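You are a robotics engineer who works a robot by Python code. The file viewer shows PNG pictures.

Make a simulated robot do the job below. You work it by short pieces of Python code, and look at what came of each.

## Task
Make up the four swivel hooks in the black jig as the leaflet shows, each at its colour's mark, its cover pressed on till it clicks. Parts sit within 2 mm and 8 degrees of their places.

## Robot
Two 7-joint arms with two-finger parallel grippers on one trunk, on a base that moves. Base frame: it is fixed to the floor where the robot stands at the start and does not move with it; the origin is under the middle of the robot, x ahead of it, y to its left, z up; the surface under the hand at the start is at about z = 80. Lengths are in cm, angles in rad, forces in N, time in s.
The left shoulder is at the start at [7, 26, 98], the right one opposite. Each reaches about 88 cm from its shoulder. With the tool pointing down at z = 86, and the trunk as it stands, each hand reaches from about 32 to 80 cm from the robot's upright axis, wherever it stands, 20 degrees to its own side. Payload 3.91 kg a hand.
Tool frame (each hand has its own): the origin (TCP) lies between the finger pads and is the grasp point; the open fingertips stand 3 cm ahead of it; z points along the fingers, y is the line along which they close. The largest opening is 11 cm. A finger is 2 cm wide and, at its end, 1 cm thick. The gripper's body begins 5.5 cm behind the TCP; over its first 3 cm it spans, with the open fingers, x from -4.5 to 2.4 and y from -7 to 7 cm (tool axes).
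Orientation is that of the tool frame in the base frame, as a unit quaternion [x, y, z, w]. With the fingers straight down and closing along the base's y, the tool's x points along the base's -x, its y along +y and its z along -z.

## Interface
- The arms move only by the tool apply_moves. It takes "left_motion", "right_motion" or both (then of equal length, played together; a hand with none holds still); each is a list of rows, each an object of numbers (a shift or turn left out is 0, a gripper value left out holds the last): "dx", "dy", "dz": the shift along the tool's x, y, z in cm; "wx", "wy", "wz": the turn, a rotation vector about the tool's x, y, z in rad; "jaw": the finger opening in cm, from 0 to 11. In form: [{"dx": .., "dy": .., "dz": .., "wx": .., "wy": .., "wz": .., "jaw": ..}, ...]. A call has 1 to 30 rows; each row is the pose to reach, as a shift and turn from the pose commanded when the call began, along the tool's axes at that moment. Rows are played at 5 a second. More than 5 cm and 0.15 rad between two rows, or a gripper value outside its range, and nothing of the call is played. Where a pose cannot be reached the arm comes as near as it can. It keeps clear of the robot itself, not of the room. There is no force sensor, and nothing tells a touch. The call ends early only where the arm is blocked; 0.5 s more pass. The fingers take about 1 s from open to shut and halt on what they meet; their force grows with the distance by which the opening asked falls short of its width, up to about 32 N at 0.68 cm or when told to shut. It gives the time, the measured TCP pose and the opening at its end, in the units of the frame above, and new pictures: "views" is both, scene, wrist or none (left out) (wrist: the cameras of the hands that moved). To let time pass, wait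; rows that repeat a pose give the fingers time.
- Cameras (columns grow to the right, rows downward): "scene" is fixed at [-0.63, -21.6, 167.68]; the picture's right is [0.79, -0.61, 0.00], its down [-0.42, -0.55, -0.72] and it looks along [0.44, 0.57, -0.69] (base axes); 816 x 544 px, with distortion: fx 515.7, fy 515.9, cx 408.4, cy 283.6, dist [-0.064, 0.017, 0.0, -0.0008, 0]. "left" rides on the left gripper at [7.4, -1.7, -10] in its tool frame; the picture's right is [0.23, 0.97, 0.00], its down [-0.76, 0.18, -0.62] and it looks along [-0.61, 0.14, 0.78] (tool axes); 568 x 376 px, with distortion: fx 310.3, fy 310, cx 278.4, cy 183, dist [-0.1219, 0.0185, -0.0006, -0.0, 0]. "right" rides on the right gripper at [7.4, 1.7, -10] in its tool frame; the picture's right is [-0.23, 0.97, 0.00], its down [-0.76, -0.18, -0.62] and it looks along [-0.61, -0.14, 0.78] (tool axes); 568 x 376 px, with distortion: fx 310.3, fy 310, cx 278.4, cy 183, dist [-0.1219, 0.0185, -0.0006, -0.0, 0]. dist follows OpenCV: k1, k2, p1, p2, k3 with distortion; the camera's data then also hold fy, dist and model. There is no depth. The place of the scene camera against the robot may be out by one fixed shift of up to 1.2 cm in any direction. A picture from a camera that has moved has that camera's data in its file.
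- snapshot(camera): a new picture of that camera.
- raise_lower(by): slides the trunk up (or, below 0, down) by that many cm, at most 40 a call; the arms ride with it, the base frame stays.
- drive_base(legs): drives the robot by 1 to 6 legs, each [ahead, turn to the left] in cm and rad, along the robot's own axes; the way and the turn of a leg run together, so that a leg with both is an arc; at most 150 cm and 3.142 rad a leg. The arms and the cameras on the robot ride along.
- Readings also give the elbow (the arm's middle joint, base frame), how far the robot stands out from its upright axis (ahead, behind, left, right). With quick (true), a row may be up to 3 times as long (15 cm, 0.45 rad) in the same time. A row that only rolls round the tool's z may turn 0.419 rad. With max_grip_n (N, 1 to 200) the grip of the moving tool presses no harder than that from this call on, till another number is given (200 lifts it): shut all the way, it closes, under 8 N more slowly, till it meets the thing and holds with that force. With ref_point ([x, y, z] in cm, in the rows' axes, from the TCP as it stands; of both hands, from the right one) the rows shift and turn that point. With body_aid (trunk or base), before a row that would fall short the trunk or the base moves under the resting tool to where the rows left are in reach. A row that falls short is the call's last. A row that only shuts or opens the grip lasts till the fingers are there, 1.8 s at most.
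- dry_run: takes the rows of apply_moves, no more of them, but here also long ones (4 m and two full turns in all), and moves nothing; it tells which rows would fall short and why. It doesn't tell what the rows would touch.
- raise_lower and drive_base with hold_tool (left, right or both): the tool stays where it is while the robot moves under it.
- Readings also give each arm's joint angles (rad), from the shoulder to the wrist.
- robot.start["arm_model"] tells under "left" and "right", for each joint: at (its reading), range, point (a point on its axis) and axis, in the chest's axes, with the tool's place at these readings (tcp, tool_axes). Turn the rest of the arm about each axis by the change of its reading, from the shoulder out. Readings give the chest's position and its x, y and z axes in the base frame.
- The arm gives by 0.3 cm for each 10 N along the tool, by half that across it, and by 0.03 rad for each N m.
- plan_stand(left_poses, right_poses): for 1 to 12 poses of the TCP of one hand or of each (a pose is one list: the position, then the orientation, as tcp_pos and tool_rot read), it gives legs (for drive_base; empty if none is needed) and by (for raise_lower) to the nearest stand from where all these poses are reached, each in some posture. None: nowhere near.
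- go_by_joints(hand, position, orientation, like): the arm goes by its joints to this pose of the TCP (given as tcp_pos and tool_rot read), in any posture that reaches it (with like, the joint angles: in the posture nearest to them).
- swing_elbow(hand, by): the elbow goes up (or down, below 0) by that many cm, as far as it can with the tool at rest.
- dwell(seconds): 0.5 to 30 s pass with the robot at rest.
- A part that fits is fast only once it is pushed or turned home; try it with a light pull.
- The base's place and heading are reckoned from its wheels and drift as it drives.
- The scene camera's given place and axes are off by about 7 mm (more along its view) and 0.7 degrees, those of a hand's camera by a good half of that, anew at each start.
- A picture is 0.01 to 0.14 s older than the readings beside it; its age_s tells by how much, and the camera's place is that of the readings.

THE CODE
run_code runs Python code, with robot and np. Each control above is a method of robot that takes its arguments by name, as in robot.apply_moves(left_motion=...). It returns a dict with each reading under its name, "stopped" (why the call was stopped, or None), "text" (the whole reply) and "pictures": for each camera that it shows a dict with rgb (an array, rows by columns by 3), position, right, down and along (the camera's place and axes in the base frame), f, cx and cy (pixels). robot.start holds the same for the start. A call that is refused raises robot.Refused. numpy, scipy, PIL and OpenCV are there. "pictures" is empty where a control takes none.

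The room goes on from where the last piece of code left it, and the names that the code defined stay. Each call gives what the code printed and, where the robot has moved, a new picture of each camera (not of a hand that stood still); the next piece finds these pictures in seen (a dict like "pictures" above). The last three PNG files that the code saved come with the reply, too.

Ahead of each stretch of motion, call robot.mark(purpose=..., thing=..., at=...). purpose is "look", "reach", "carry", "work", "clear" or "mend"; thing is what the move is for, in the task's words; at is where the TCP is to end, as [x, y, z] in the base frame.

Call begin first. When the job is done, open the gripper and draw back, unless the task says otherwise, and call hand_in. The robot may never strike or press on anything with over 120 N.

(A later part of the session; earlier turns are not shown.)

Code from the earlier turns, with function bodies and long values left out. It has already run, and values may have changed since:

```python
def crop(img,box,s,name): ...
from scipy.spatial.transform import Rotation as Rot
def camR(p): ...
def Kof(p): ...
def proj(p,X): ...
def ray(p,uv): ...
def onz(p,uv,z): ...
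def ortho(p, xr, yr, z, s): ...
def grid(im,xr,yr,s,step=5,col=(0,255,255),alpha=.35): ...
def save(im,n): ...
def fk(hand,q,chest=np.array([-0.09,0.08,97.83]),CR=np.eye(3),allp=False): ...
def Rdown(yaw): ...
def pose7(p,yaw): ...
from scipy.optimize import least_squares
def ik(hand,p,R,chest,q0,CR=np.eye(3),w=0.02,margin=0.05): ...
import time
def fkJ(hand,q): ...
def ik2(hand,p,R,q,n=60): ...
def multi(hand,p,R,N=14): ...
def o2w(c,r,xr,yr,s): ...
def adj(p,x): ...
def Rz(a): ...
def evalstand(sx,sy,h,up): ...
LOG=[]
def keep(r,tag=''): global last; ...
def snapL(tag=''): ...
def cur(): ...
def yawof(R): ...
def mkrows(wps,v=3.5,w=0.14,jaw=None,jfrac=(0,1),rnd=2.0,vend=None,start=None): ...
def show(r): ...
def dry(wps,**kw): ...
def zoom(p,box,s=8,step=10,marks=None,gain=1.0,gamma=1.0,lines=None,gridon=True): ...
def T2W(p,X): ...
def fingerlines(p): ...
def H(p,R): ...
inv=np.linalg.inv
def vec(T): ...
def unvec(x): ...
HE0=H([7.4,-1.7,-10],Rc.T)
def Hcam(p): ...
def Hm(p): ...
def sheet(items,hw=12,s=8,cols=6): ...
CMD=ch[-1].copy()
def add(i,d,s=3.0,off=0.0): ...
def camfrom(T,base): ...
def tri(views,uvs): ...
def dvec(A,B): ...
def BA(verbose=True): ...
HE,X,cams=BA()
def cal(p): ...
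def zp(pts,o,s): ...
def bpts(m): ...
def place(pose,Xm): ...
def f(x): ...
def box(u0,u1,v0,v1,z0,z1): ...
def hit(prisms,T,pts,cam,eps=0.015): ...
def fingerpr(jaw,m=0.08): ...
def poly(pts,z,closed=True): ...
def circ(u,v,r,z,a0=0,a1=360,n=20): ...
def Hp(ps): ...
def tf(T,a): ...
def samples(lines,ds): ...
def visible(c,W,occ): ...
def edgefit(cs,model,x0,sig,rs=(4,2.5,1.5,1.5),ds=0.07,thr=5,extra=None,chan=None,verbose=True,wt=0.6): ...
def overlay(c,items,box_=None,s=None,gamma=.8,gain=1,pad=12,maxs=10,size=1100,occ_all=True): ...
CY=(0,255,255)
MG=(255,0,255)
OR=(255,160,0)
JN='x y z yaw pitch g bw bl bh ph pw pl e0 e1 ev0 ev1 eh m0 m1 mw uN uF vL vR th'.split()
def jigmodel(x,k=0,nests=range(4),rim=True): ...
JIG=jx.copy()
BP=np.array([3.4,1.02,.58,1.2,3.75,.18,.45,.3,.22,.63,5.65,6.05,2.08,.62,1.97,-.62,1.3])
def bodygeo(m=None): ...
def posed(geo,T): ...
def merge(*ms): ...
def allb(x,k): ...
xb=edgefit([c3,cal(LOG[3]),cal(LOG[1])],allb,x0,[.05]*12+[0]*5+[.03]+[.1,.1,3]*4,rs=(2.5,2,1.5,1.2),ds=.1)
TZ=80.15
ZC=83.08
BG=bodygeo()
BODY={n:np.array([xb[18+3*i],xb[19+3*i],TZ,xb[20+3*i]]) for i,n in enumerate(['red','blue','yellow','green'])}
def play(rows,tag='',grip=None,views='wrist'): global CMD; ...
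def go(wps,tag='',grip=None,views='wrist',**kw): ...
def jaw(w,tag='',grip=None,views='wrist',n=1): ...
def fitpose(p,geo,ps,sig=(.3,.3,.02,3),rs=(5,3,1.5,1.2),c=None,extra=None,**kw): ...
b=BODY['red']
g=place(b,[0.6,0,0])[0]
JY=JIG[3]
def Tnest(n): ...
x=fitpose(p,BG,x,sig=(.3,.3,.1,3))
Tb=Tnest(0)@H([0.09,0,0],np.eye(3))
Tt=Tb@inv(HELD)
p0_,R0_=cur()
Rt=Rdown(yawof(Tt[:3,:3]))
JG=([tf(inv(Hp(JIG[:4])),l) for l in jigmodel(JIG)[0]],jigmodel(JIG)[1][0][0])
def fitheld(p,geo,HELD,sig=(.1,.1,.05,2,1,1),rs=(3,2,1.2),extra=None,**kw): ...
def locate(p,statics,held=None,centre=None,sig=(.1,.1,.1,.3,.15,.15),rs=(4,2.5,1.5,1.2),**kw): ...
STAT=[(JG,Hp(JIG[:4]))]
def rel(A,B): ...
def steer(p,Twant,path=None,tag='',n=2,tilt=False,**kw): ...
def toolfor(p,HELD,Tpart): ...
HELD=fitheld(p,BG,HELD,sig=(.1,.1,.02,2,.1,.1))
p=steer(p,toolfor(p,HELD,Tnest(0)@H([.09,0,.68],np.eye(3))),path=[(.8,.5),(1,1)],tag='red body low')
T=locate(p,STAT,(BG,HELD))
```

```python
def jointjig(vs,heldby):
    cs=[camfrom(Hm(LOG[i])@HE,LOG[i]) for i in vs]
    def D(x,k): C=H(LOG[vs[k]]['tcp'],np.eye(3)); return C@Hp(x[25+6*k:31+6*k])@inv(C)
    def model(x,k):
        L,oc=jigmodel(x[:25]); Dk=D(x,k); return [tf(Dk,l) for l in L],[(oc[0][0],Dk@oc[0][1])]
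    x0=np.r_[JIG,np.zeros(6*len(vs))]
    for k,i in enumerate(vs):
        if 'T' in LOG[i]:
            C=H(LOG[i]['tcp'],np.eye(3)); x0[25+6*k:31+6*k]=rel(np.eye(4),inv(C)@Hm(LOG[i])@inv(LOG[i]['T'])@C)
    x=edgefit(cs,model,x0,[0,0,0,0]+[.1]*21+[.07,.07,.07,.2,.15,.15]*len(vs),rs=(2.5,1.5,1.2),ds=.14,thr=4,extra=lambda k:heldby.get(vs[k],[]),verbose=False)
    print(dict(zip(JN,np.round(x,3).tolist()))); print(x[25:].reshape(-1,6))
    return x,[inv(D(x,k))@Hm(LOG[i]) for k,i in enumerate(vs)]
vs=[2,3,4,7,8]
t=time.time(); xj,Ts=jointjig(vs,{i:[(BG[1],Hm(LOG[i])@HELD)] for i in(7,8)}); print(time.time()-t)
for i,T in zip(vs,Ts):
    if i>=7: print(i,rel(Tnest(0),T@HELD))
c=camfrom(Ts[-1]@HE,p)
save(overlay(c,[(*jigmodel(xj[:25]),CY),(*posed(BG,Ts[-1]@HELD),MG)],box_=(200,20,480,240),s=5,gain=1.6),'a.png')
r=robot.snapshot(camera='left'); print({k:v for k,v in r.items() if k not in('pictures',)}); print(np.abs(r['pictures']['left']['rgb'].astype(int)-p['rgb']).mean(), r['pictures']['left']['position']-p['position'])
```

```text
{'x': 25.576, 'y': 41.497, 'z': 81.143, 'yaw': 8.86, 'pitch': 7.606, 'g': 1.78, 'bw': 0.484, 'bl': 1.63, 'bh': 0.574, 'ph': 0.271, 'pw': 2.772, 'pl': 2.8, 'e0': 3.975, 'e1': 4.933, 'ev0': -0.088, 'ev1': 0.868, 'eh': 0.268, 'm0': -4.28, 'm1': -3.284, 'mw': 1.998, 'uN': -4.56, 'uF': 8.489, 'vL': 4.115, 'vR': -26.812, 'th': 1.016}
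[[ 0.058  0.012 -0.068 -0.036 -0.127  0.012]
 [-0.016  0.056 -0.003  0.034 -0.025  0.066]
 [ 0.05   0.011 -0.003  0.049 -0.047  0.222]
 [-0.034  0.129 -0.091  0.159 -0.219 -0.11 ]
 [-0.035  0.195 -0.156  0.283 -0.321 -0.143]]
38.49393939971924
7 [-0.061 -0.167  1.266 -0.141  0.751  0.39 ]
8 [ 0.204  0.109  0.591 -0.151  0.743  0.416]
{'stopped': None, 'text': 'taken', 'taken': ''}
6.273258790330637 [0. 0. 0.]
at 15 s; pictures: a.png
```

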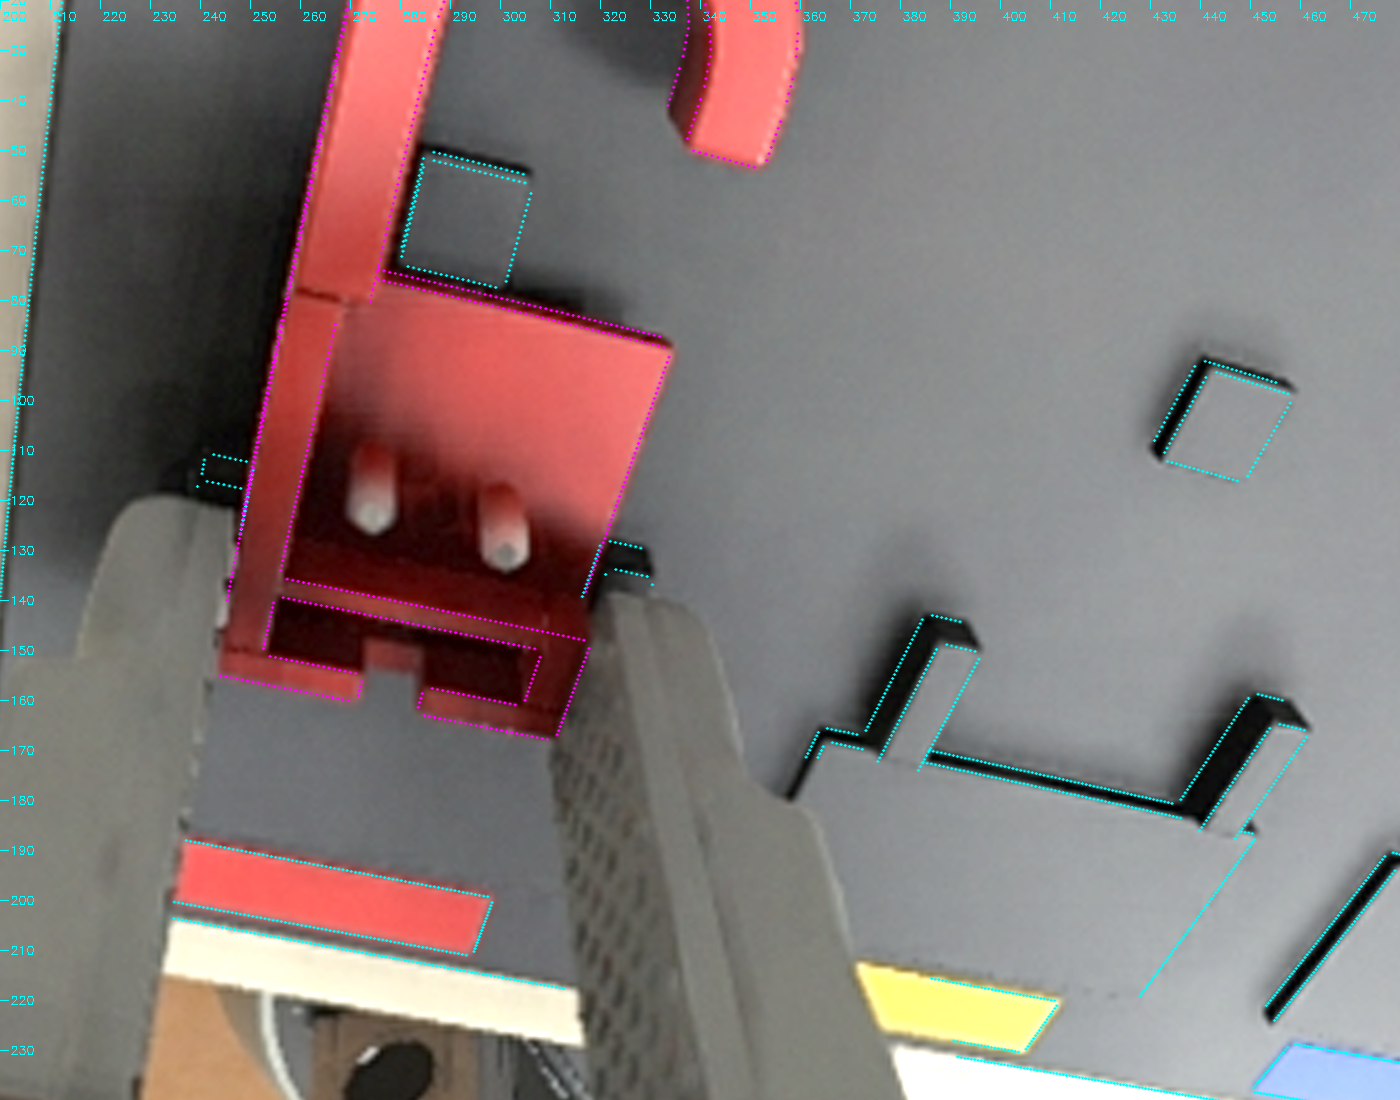

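```python
JIG=xj[:25].copy(); JG=([tf(inv(Hp(JIG[:4])),l) for l in jigmodel(JIG)[0]],jigmodel(JIG)[1][0][0]); STAT=[(JG,Hp(JIG[:4]))]
p=snapL('rest'); p['cmd']=CMD.copy()
T=locate(p,STAT,(BG,HELD)); print('body in nest',rel(Tnest(0),T@HELD),'T-cmd',dvec(T,CMD))
d=p['rgb'].astype(float)-LOG[8]['rgb']; print(d.mean((0,1)),d.std((0,1)))
save(np.clip(128+4*(d-d.mean()),0,255).astype(np.uint8),'a.png')
for i in range(1,9):
    q=LOG[i]; C=Hcam(q)@inv(HE0); print(i,'meas-cmd',dvec(Hm(q),q['cmd']),'cam-cmd',dvec(C,q['cmd']), dvec(q['T'],q['cmd']) if 'T' in q else '')
```

```text
fit [-0.03   0.193 -0.153  0.266 -0.304 -0.116] sd [0.005 0.003 0.006 0.021 0.025 0.042] n [1311] rms 0.20
body in nest [ 0.2    0.11   0.587 -0.134  0.721  0.392] T-cmd [ 0.056  0.014  0.041  0.007  0.004 -0.009]
[3.101 2.788 2.461] [1.937 1.8   1.65 ]
1 meas-cmd [0. 0. 0. 0. 0. 0.] cam-cmd [0.177 0.176 0.031 0.001 0.001 0.   ] [ 0.009  0.006  0.009  0.    -0.001  0.   ]
2 meas-cmd [ 0.14   0.03  -0.13  -0.004 -0.     0.   ] cam-cmd [ 0.127  0.203 -0.105 -0.006 -0.002  0.002] [ 0.119  0.068 -0.088 -0.004  0.001  0.001]
3 meas-cmd [ 0.066  0.049  0.026 -0.001  0.    -0.   ] cam-cmd [ 0.227  0.236  0.034 -0.004  0.     0.001] [ 0.092  0.012  0.004 -0.002  0.    -0.   ]
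4 meas-cmd [ 0.106 -0.066 -0.059  0.003  0.003  0.001] cam-cmd [ 0.148 -0.039 -0.109  0.004  0.004  0.001] [ 0.091 -0.073 -0.088  0.005  0.002  0.   ]
5 meas-cmd [ 0.029  0.056  0.074  0.002 -0.004 -0.003] cam-cmd [ 0.147  0.163 -0.011  0.001 -0.002 -0.003] 
6 meas-cmd [ 0.069  0.096  0.124 -0.    -0.002 -0.003] cam-cmd [ 0.186  0.202  0.039 -0.    -0.001 -0.003] 
7 meas-cmd [-0.079  0.015  0.044  0.003  0.003 -0.004] cam-cmd [-0.042  0.163  0.058  0.002  0.002 -0.004] [-0.033 -0.114  0.133  0.007  0.005 -0.007]
8 meas-cmd [ 0.026  0.208 -0.111  0.001  0.002 -0.004] cam-cmd [ 0.132  0.181  0.09  -0.     0.005 -0.008] [ 0.087  0.013  0.044  0.007  0.007 -0.01 ]
at 15 s; pictures: a.png
```

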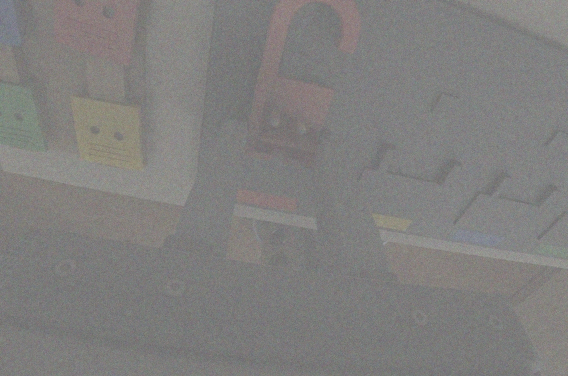

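```python
p=steer(p,toolfor(p,HELD,Tnest(0)@H([.10,0.0,0.03],np.eye(3))),path=[(1,0),(1,.3),(1,.7),(1,1)],tag='red body in')
T=locate(p,STAT,(BG,HELD)); H2=fitheld(p,BG,HELD,sig=(.1,.1,.05,2,.5,.5)); print('body in nest',rel(Tnest(0),T@HELD),rel(Tnest(0),T@H2),'T-cmd',dvec(T,CMD))
save(overlay(cal(p),[(*posed(*STAT[0]),CY),(*posed(BG,T@HELD),MG)],box_=(200,0,400,220),s=5,gain=1.4),'a.png')
```

```text
t 15.9 stopped None tcp [26.26, 41.48, 84.83] yaw -170.36 z [-0.0061, 0.0015, -1.0] jaw 3.34 q [0.553, 2.344, -0.935, 2.096, -1.052, 0.442, -0.595] chest z 98.13
   #10 meas-cmd [ 0.045 -0.065  0.116  0.001  0.004  0.001]
fit [-0.049 -0.106 -0.024  0.239 -0.307 -0.007] sd [0.005 0.003 0.006 0.021 0.024 0.041] n [1264] rms 0.19
fit [ 0.031  0.001  0.013  0.061  0.238 -1.014] sd [0.007 0.006 0.011 0.073 0.182 0.233] n [522] rms 0.28
body in nest [0.144 0.011 0.13  0.36  0.718 0.395] [ 0.175  0.012  0.143  0.406  0.956 -0.62 ] T-cmd [ 0.094  0.04   0.141  0.007  0.005 -0.003]
at 16 s; pictures: scene, left, a.png
```

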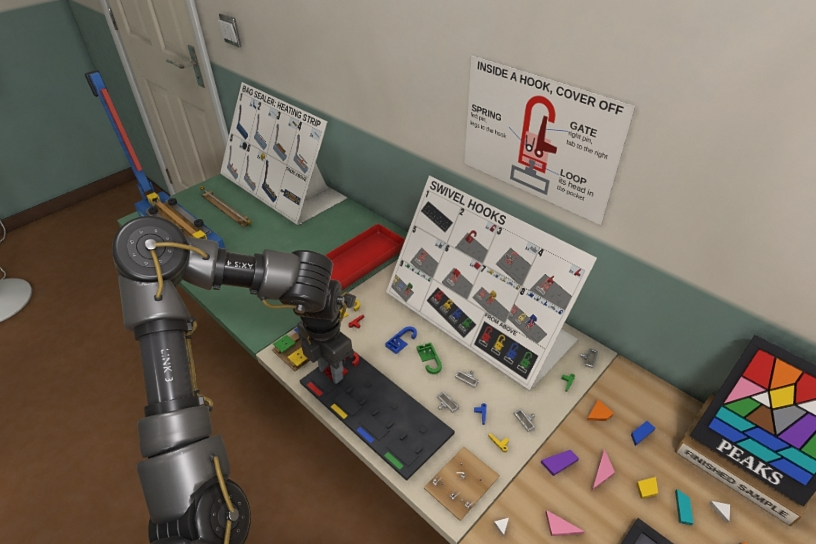

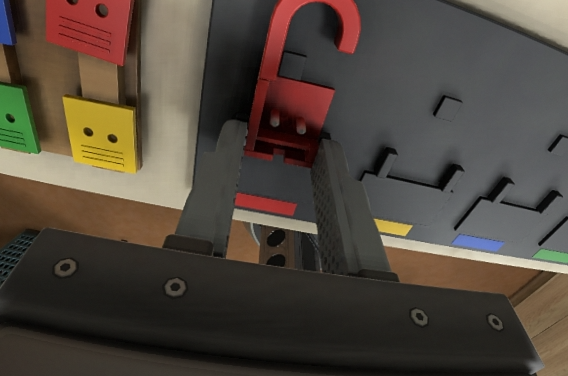

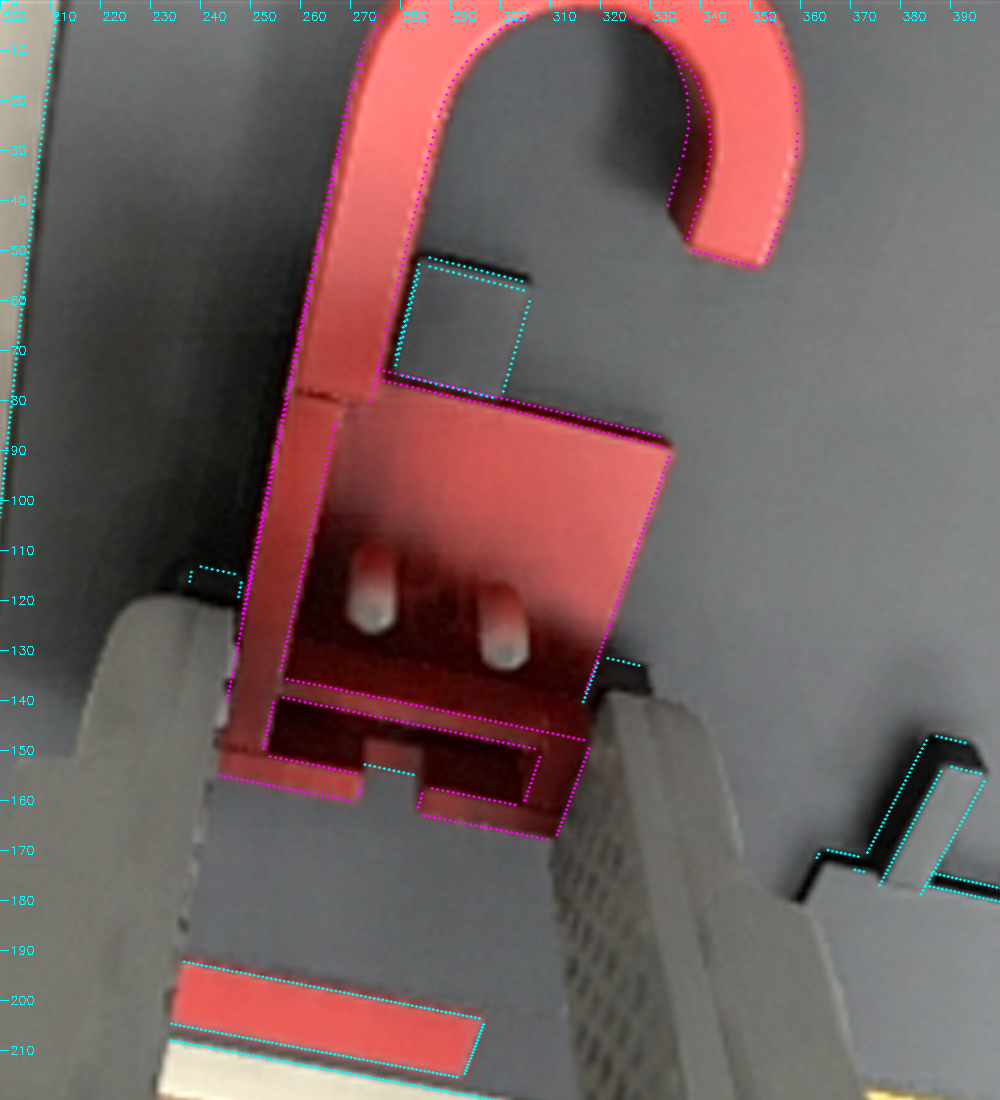

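```python
save(np.hstack([zoom(LOG[2],(335,20,475,140),7,gamma=1.2)]),'a.png')
save(zoom(LOG[3],(445,5,568,160),7,gamma=1.2),'b.png')
save(zoom(LOG[1],(250,60,390,200),7,gamma=1.2),'c.png')
```

```text
at 16 s; pictures: a.png, b.png, c.png
```

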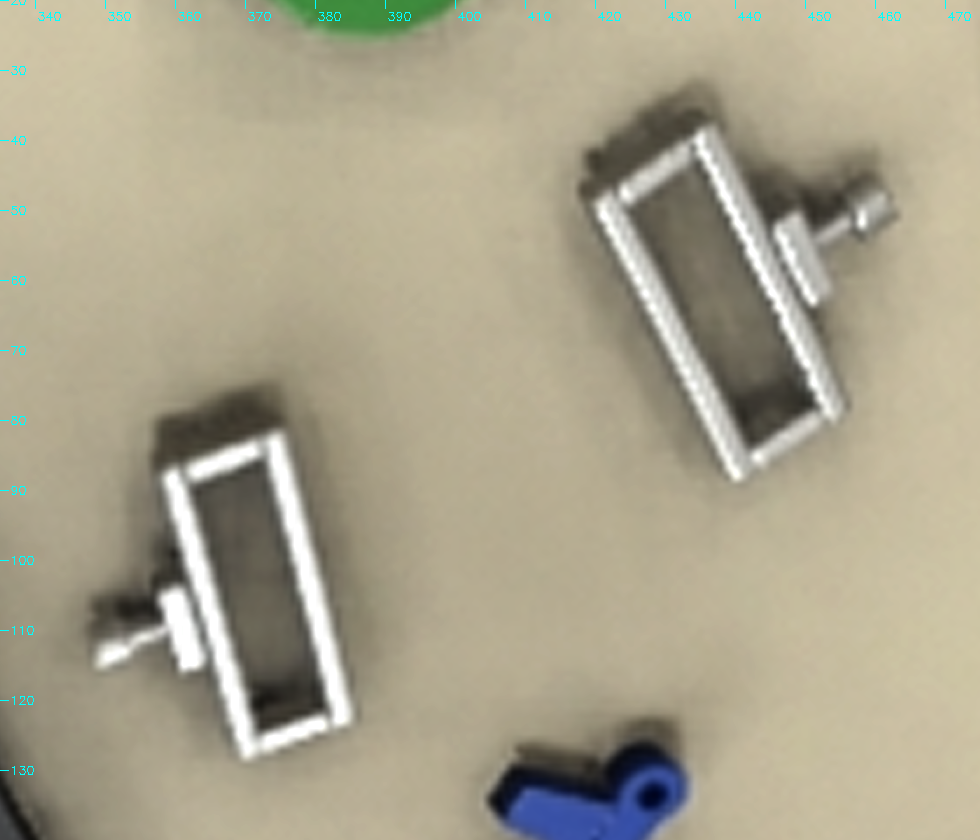

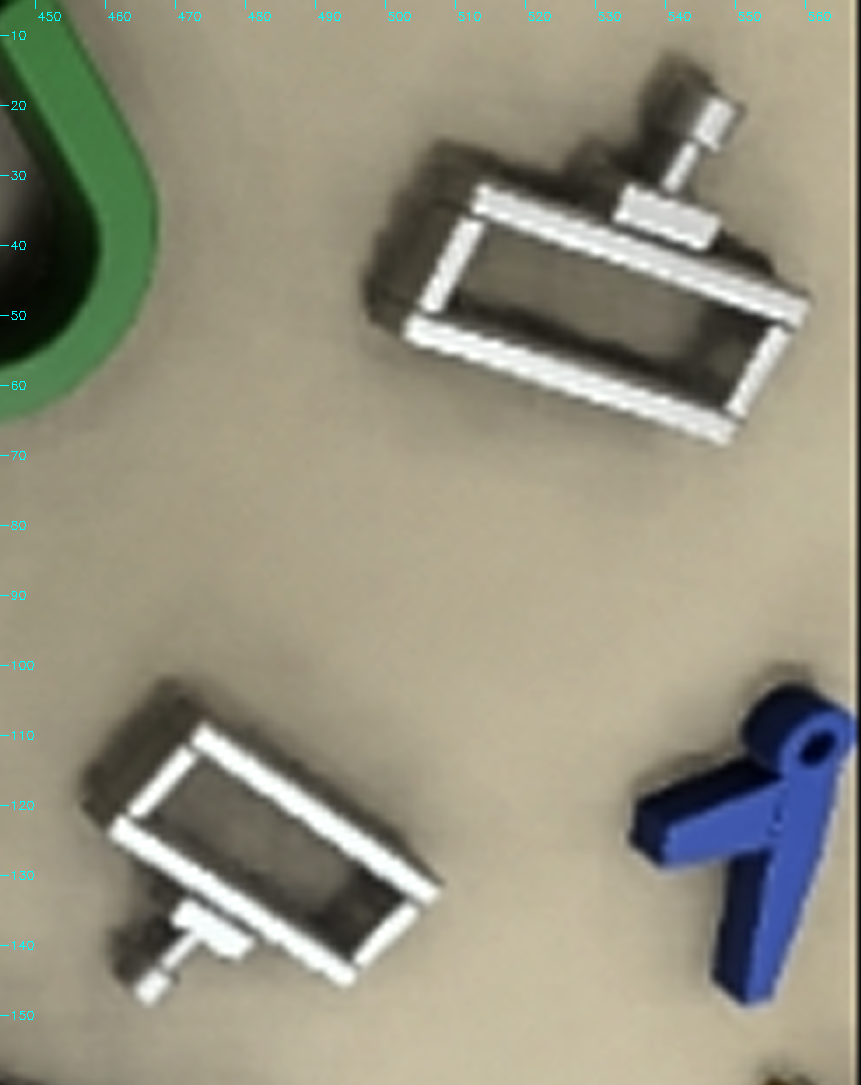

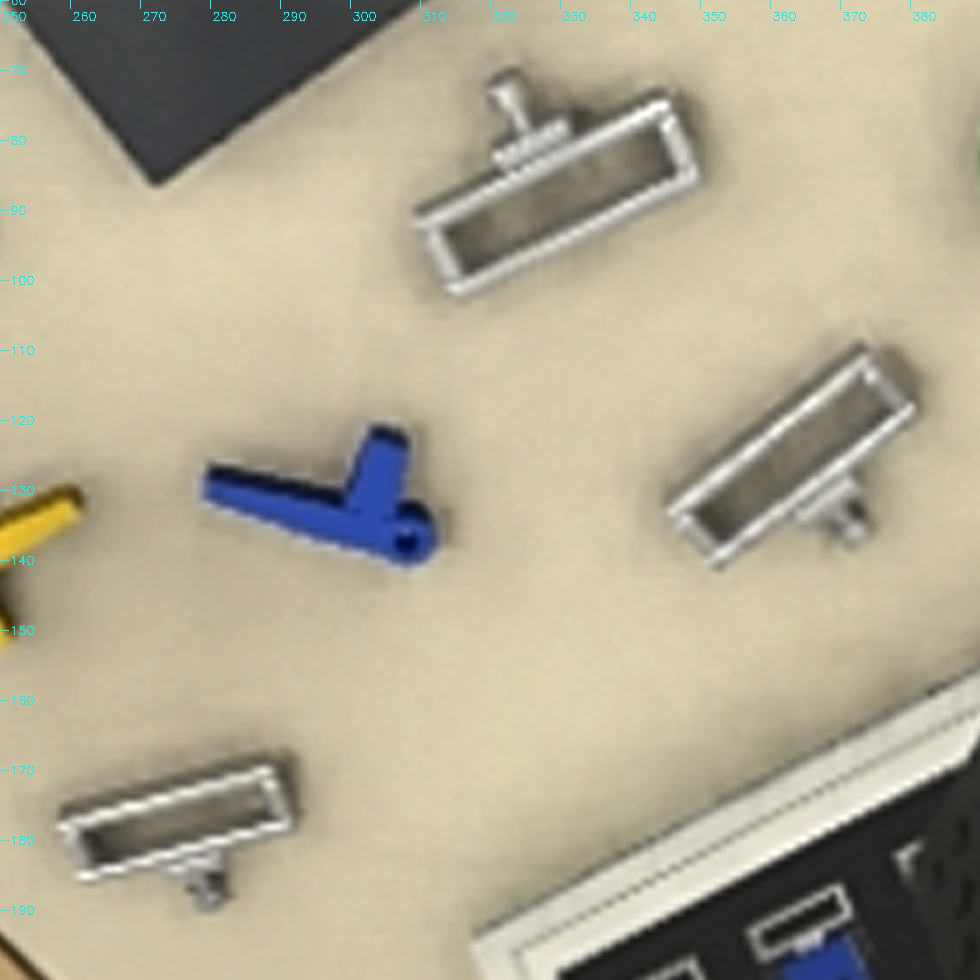

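```python
LO=[(2,1,zp(dict(NL=(592,202),FL=(710,127),FR=(845,412),NR=(735,485),h=(872,207),cL=(795,210),cR=(833,295)),(335,20),7)),
(3,1,zp(dict(NL=(402,337),FL=(480,181),FR=(812,300),NR=(727,447),h=(717,120),cL=(627,183),cR=(721,222)),(445,5),7)),
(1,1,zp(dict(FL=(920,408),NL=(868,352),NR=(665,513),FR=(715,567)),(250,60),7)),
(2,0,zp(dict(FR=(162,472),NR=(282,430),NL=(353,720),FL=(243,760),h=(110,655)),(335,20),7)),
(3,0,zp(dict(FR=(106,830),NR=(203,722),NL=(443,893),FL=(348,990),h=(152,988)),(445,5),7)),
(1,0,zp(dict(FR=(668,95),NR=(703,180),NL=(455,300),FL=(412,218),h=(507,92)),(250,60),7)),
(1,2,zp(dict(NR=(55,827),NL=(275,765),FL=(295,825),FR=(80,883)),(250,60),7))]
def f(x):
    a,b,h,hu,cu,cv=x[:6]; m=dict(NL=(-a,b,h),FL=(a,b,h),FR=(a,-b,h),NR=(-a,-b,h),h=(hu,0,h),cL=(cu,cv,h),cR=(cu,-cv,h)); r=[]
    for i,k,o in LO: r.append((proj(cal(LOG[i]),place([x[6+3*k],x[7+3*k],TZ,x[8+3*k]],[m[n] for n in o]))-np.array(list(o.values()))).ravel())
    return np.concatenate(r)
s=least_squares(f,[.9,2.3,.7,2.3,1.3,.6,42,22,180,48.5,23.8,20,50,10,-8]); print(s.x,np.sqrt(np.mean(s.fun**2)))
LOOP=[np.array([s.x[6+3*k],s.x[7+3*k],TZ,s.x[8+3*k]]) for k in range(3)]
```

```text
[  0.835   2.37    0.655   2.174   1.298   0.678  41.638  22.29  180.966  48.35   24.26   17.625  50.653   9.955  -8.869] 0.34253636180752284
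at 16 s; pictures: none, as the robot has not moved
```

```python
robot.mark(purpose='clear',thing='red hook body',at=(cur()[0]+[0,0,3]).tolist())
p=jaw(4.3,'red body released')
T=locate(p,STAT,(BG,HELD),verbose=False); xr_=fitpose(p,BG,np.r_[tf(Tnest(0),[.12,0,0])[0],JY],sig=(.2,.2,.1,2)); print('body in nest',rel(Tnest(0),Hp(xr_)))
l=LOOP[1]; g=np.r_[l[:2],ZC+.12]
robot.mark(purpose='reach',thing='loop',at=g.tolist())
p0_,R0_=cur()
p=go([(p0_+[0,0,3.5],R0_),(g+[0,0,4.5],Rdown(l[3]-180)),(g+[0,0,2],Rdown(l[3]-180))],'above loop',jaw=5.8,jfrac=(.3,1))
save(zoom(p,(190,40,380,190),7,gamma=1.1),'a.png')
```

```text
t 16.6 stopped None tcp [26.24, 41.44, 84.8] yaw -170.36 z [-0.0061, 0.0015, -1.0] jaw 4.32 q [0.553, 2.344, -0.935, 2.098, -1.052, 0.44, -0.595] chest z 98.13
   #11 meas-cmd [ 0.025 -0.105  0.086  0.001  0.004  0.001]
fit [25.703 41.528 81.236  9.218] sd [0.005 0.005 0.011 0.063] n [548] rms 0.27
body in nest [0.13  0.011 0.093 0.358 0.    0.   ]
t 19.1 stopped None tcp [48.26, 24.5, 85.12] yaw -162.28 z [0.0003, -0.002, -1.0] jaw 5.86 q [-0.513, 2.286, -0.047, 1.417, -0.972, 0.702, -0.298] chest z 98.13
   #12 meas-cmd [-0.041  0.163 -0.112 -0.001  0.004  0.003]
at 19 s; pictures: scene, left, a.png
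```

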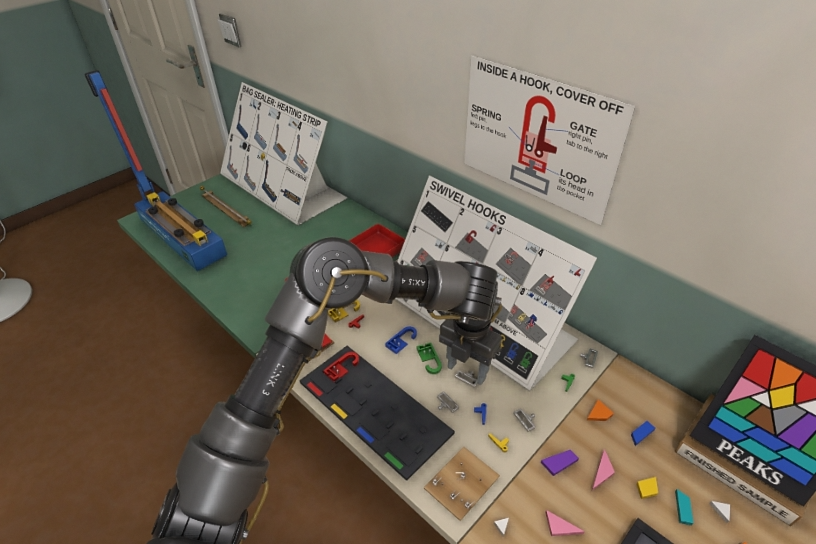

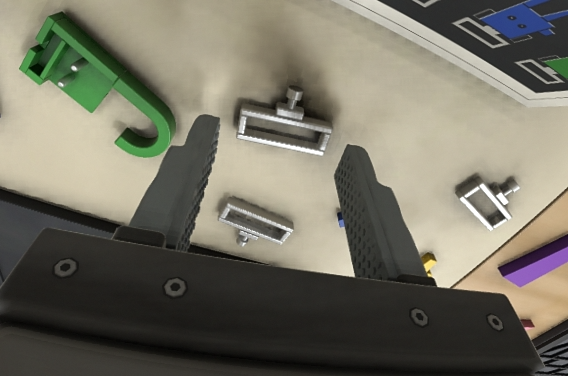

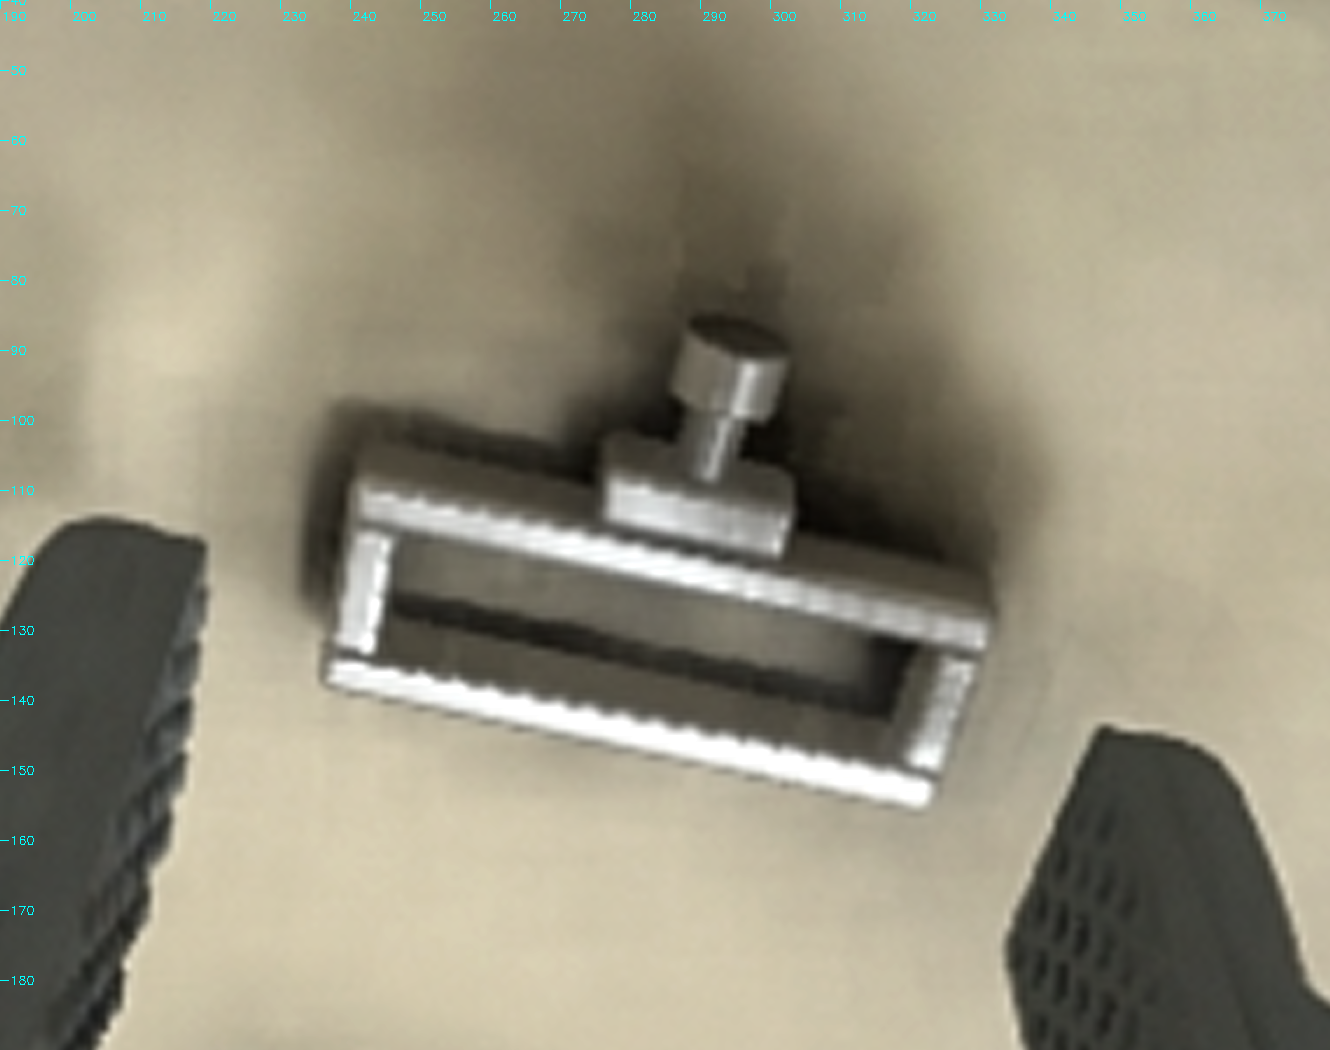

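```python
LN='a b h bw cu cv ch h0 h1 hr nr'.split()
LP=np.array([.835,2.37,.68,.27,1.25,.66,.66,1.9,2.42,.35,.22])
def loopgeo(m=None):
    a,b,h,bw,cu,cv,ch,h0,h1,hr,nr=LP if m is None else m; zc=.34
    Ls=[poly([(-a,-b),(a,-b),(a,b),(-a,b)],h),poly([(-a+bw,-b+bw),(a-bw,-b+bw),(a-bw,b-bw),(-a+bw,b-bw)],h),poly([(a+.08,-cv),(cu,-cv),(cu,cv),(a+.08,cv)],ch,False)]
    t=np.radians(np.linspace(0,180,9))
    for u in(h0,h1): Ls.append(np.c_[np.full(9,u),hr*np.cos(t),zc+hr*np.sin(t)])
    for sg in(-1,1): Ls.append(poly([(h0,sg*hr),(h1,sg*hr)],zc,False))
    pr=[box(-a,-a+bw,-b,b,0,h),box(a-bw,a,-b,b,0,h),box(-a,a,-b,-b+bw,0,h),box(-a,a,b-bw,b,0,h),box(a,cu,-cv,cv,0,ch),box(cu,h0,-nr,nr,zc-nr,zc+nr),box(h0,h1,-hr*.9,hr*.9,0.1,zc+hr*.4),box(h0,h1,-hr*.4,hr*.4,0,zc+hr*.9)]
    return Ls,pr
c=cal(p)
print(onz(c,np.array([(672,392),(777,415),(688,330),(793,355),(680,440),(742,450)])/7+[190,40],TZ+.35))
x=fitpose(p,loopgeo(),l,sig=(.3,.3,.02,3))
xl=edgefit([c],lambda x,k:posed(loopgeo(x[:11]),Hp(x[11:])),np.r_[LP,x],[.05,.02,0,.05,.05,.05,0,.08,.08,.05,0,.1,.1,.03,1],rs=(2.5,1.5,1.2),ds=.05)
print(tf(inv(Hp(xl[11:])),onz(c,np.array([(672,392),(777,415),(688,330),(793,355),(680,440),(742,450)])/7+[190,40],xl[13]+.35)))
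save(overlay(c,[(*posed(loopgeo(xl[:11]),Hp(xl[11:])),MG)]),'a.png')
```

```text
[[50.028 25.223 80.5  ]
 [50.262 24.504 80.5  ]
 [50.469 25.366 80.5  ]
 [50.69  24.652 80.5  ]
 [49.75  24.986 80.5  ]
 [49.912 24.571 80.5  ]]
fit [48.349 24.293 80.117 17.511] sd [0.009 0.007 0.017 0.137] n [356] rms 0.34
fit [ 0.819  2.322  0.68   0.235  1.265  0.654  0.66   1.912  2.375  0.368  0.22  48.332 24.314 80.099 17.421] sd [0.003 0.006 0.    0.004 0.008 0.011 0.    0.013 0.012 0.008 0.    0.014 0.009 0.029 0.089] n [522] rms 0.21
[[ 1.87   0.354  0.35 ]
 [ 1.878 -0.405  0.35 ]
 [ 2.336  0.359  0.35 ]
 [ 2.333 -0.392  0.35 ]
 [ 1.533  0.211  0.35 ]
 [ 1.563 -0.236  0.35 ]]
at 19 s; pictures: a.png
```

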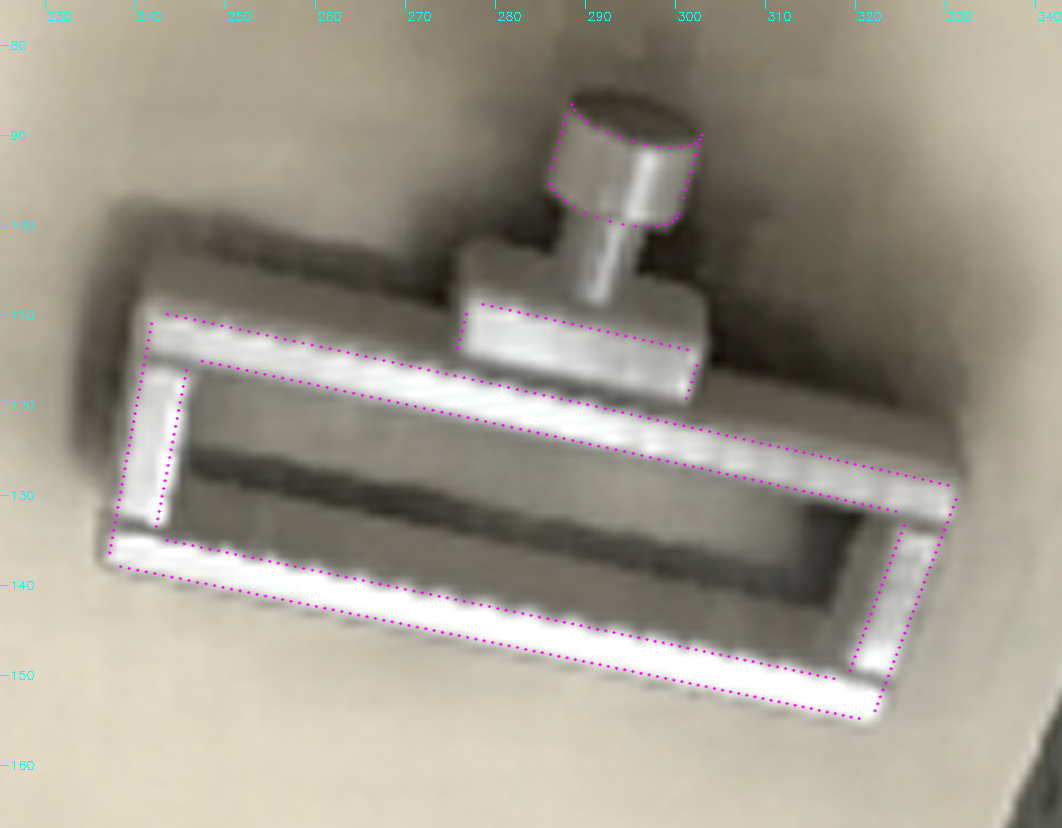

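```python
LP=xl[:11].copy(); LP[7:9]=[1.9,2.365]; LG=loopgeo()
l=xl[11:]
p=steer(p,H([l[0],l[1],l[2]+3.1],Rdown(l[3]-180)),path=[(.7,.45),(1,.85),(1,1)],tag='at loop')
x=fitpose(p,LG,l,sig=(.2,.2,.08,2)); print('in tool',(inv(Hm(p))@Hp(x))[:3,3])
p=jaw(0,'grip loop',grip=20)
x=fitpose(p,LG,x,sig=(.2,.2,.05,2)); HELD=inv(Hm(p))@Hp(x); print('in tool',HELD[:3,3])
save(overlay(cal(p),[(*posed(LG,Hp(x)),MG)],pad=25),'a.png')
```

```text
t 20.1 stopped None tcp [48.44, 24.17, 83.38] yaw -162.86 z [0.0003, -0.002, -1.0] jaw 5.86 q [-0.548, 2.269, -0.033, 1.422, -0.946, 0.672, -0.288] chest z 98.13
   #13 meas-cmd [ 0.06   0.018  0.069 -0.001  0.004 -0.002]
fit [48.305 24.206 80.085 17.363] sd [0.011 0.008 0.02  0.109] n [372] rms 0.24
in tool [-0.117 -0.081  3.295]
t 21.2 stopped None tcp [48.39, 24.26, 83.31] yaw -162.86 z [0.0003, -0.002, -1.0] jaw 4.78 q [-0.546, 2.267, -0.033, 1.424, -0.946, 0.672, -0.288] chest z 98.13
   #14 meas-cmd [ 0.01   0.108 -0.001 -0.001  0.004 -0.002]
fit [48.285 24.21  80.058 17.239] sd [0.013 0.008 0.022 0.114] n [366] rms 0.25
in tool [-0.114  0.01   3.252]
at 21 s; pictures: scene, left, a.png
```

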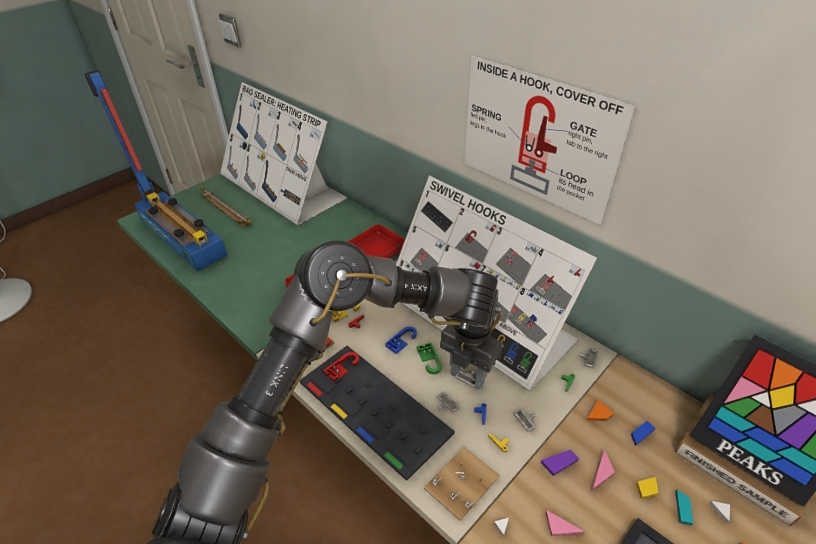

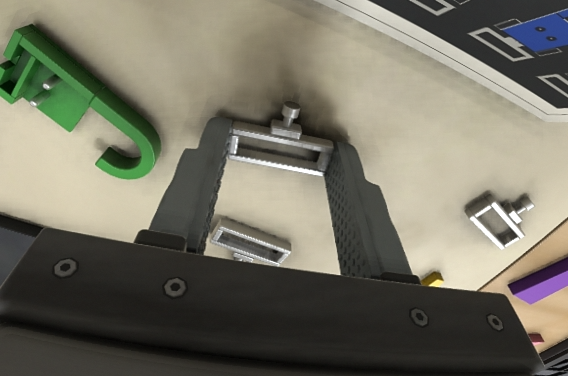

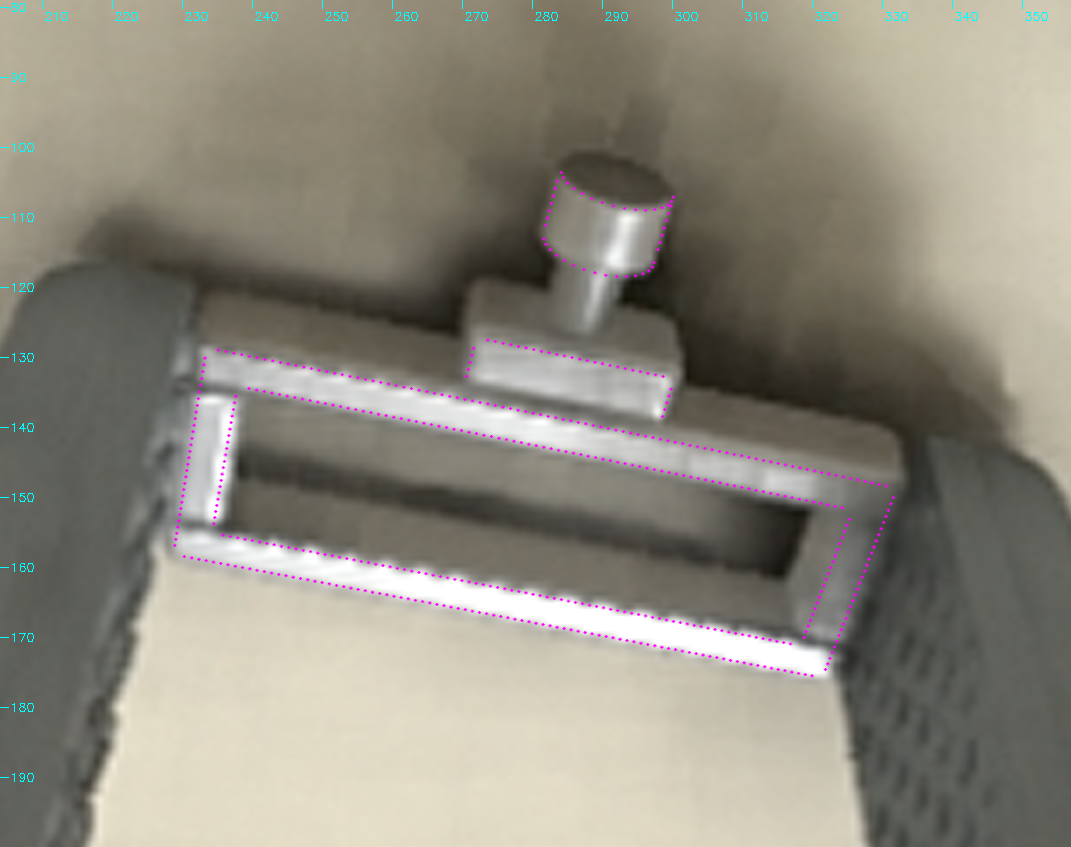

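```python
TB={'red':Tnest(0)@Hp([.08,.01,0,.36])}
def carry(Tpart,HELD,hover,lift=3.5,over=2.0,tag='',v=3.5,via=(),**kw):
    Tt=Tpart@inv(HELD); Rt=Tt[:3,:3]; p0_,R0_=cur(); up=max(p0_[2]+lift,0)
    return go([(np.r_[p0_[:2],up],R0_),*via,(Tt[:3,3]+[0,0,hover+over],Rt),(Tt[:3,3]+[0,0,hover],Rt)],tag,v=v,**kw)
Tl=TB['red']@H([-1.48,0,.27],np.eye(3))
robot.mark(purpose='carry',thing='loop',at=(Tl@inv(HELD))[:3,3].tolist())
p=carry(Tl,HELD,1.1,lift=4.0,tag='loop over red')
HELD=fitheld(p,LG,HELD,sig=(.1,.1,.02,1,.2,.2))
T=locate(p,STAT,(LG,HELD))
xr_=fitpose(p,BG,rel(np.eye(4),TB['red'])[:4],sig=(.2,.2,.1,2),extra=[(LG[1],T@HELD)]); print('body in nest',rel(Tnest(0),Hp(xr_)))
print('loop in body',rel(Hp(xr_),T@HELD),rel(TB['red'],T@HELD),'T-cmd',dvec(T,CMD))
save(overlay(cal(p),[(*posed(BG,Hp(xr_)),CY),(*posed(LG,T@HELD),MG)],box_=(200,0,400,200),s=6,gain=1.2),'a.png')
```

```text
t 24.2 stopped None tcp [24.33, 41.26, 85.92] yaw -170.82 z [0.006, 0.0005, -1.0] jaw 4.78 q [0.63, 2.377, -0.922, 2.166, -1.105, 0.443, -0.583] chest z 98.13
   #15 meas-cmd [ 0.082  0.103  0.241  0.002 -0.002 -0.001]
fit [-0.009  0.002  0.01   0.111  0.003 -0.021] sd [0.012 0.006 0.017 0.165 0.186 0.173] n [340] rms 0.29
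fit [-0.045  0.162 -0.007  0.215 -0.246  0.018] sd [0.007 0.003 0.007 0.022 0.028 0.05 ] n [1181] rms 0.20
fit [25.684 41.524 81.23   8.795] sd [0.006 0.006 0.018 0.113] n [416] rms 0.30
body in nest [ 0.11   0.011  0.087 -0.065  0.     0.   ]
loop in body [-1.46  -0.218  1.453  0.378  0.328 -0.438] [-1.431 -0.206  1.541 -0.047  0.328 -0.438] T-cmd [ 0.126 -0.059  0.246  0.006 -0.002 -0.005]
at 24 s; pictures: scene, left, a.png
```

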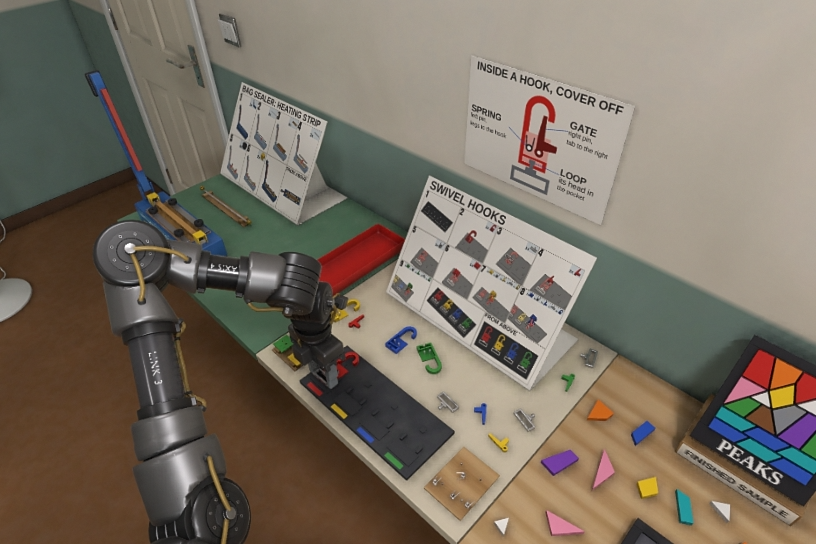

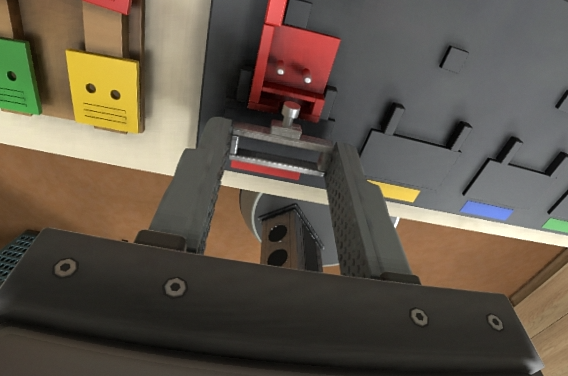

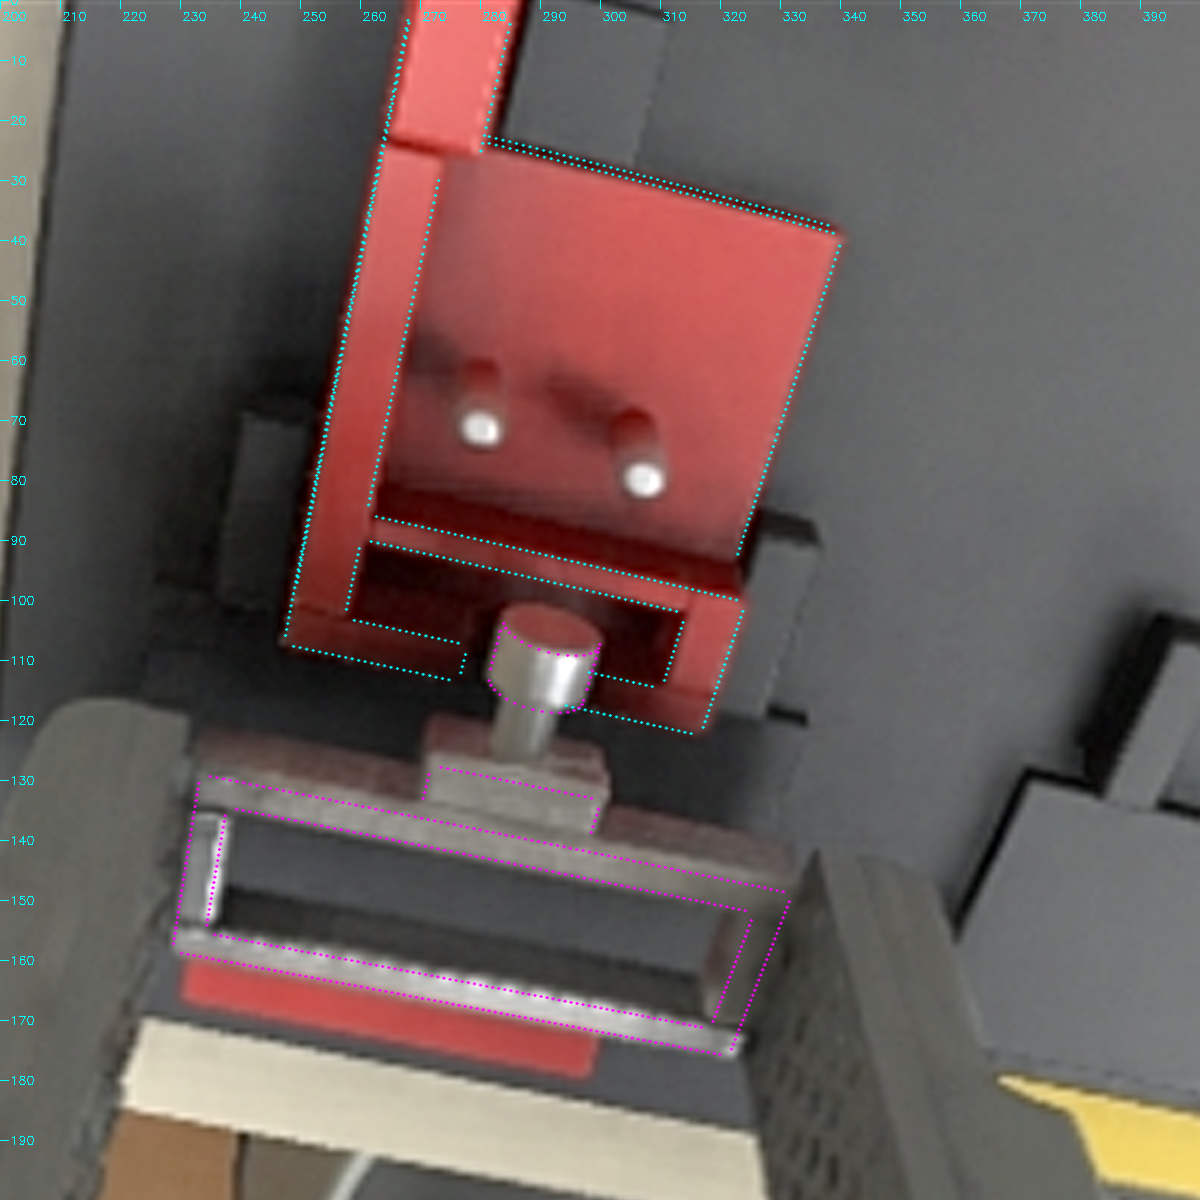

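```python
TB['red']=Tnest(0)@Hp([.07,.01,0,0.1])
def check(p,geo,col,box_=(200,20,380,200),others=(),s=6,gain=1.2,name='a.png',verbose=False,fit=None):
    T=locate(p,STAT,(geo,HELD),verbose=verbose)
    r=rel(TB[col],T@HELD); print('held in body',r,'T-cmd',dvec(T,CMD))
    save(overlay(cal(p),[(*posed(BG,TB[col]),CY),(*posed(geo,T@HELD),MG)]+[(*posed(g_,T_),OR) for g_,T_ in others],box_=box_,s=s,gain=gain),name)
    return r
p=steer(p,toolfor(p,HELD,TB['red']@H([-1.50,0,1.1],np.eye(3))),path=[(1,.4),(1,1)],tag='loop low')
r=check(p,LG,'red')
```

```text
t 24.9 stopped None tcp [24.33, 41.42, 85.28] yaw -170.82 z [0.006, 0.0005, -1.0] jaw 4.78 q [0.639, 2.374, -0.942, 2.169, -1.1, 0.429, -0.586] chest z 98.13
   #16 meas-cmd [ 0.196  0.069  0.042  0.002 -0.002  0.003]
held in body [-1.526  0.043  1.022  0.234  0.333 -0.439] T-cmd [ 0.096 -0.017  0.17   0.006 -0.002 -0.001]
at 25 s; pictures: scene, left, a.png
```

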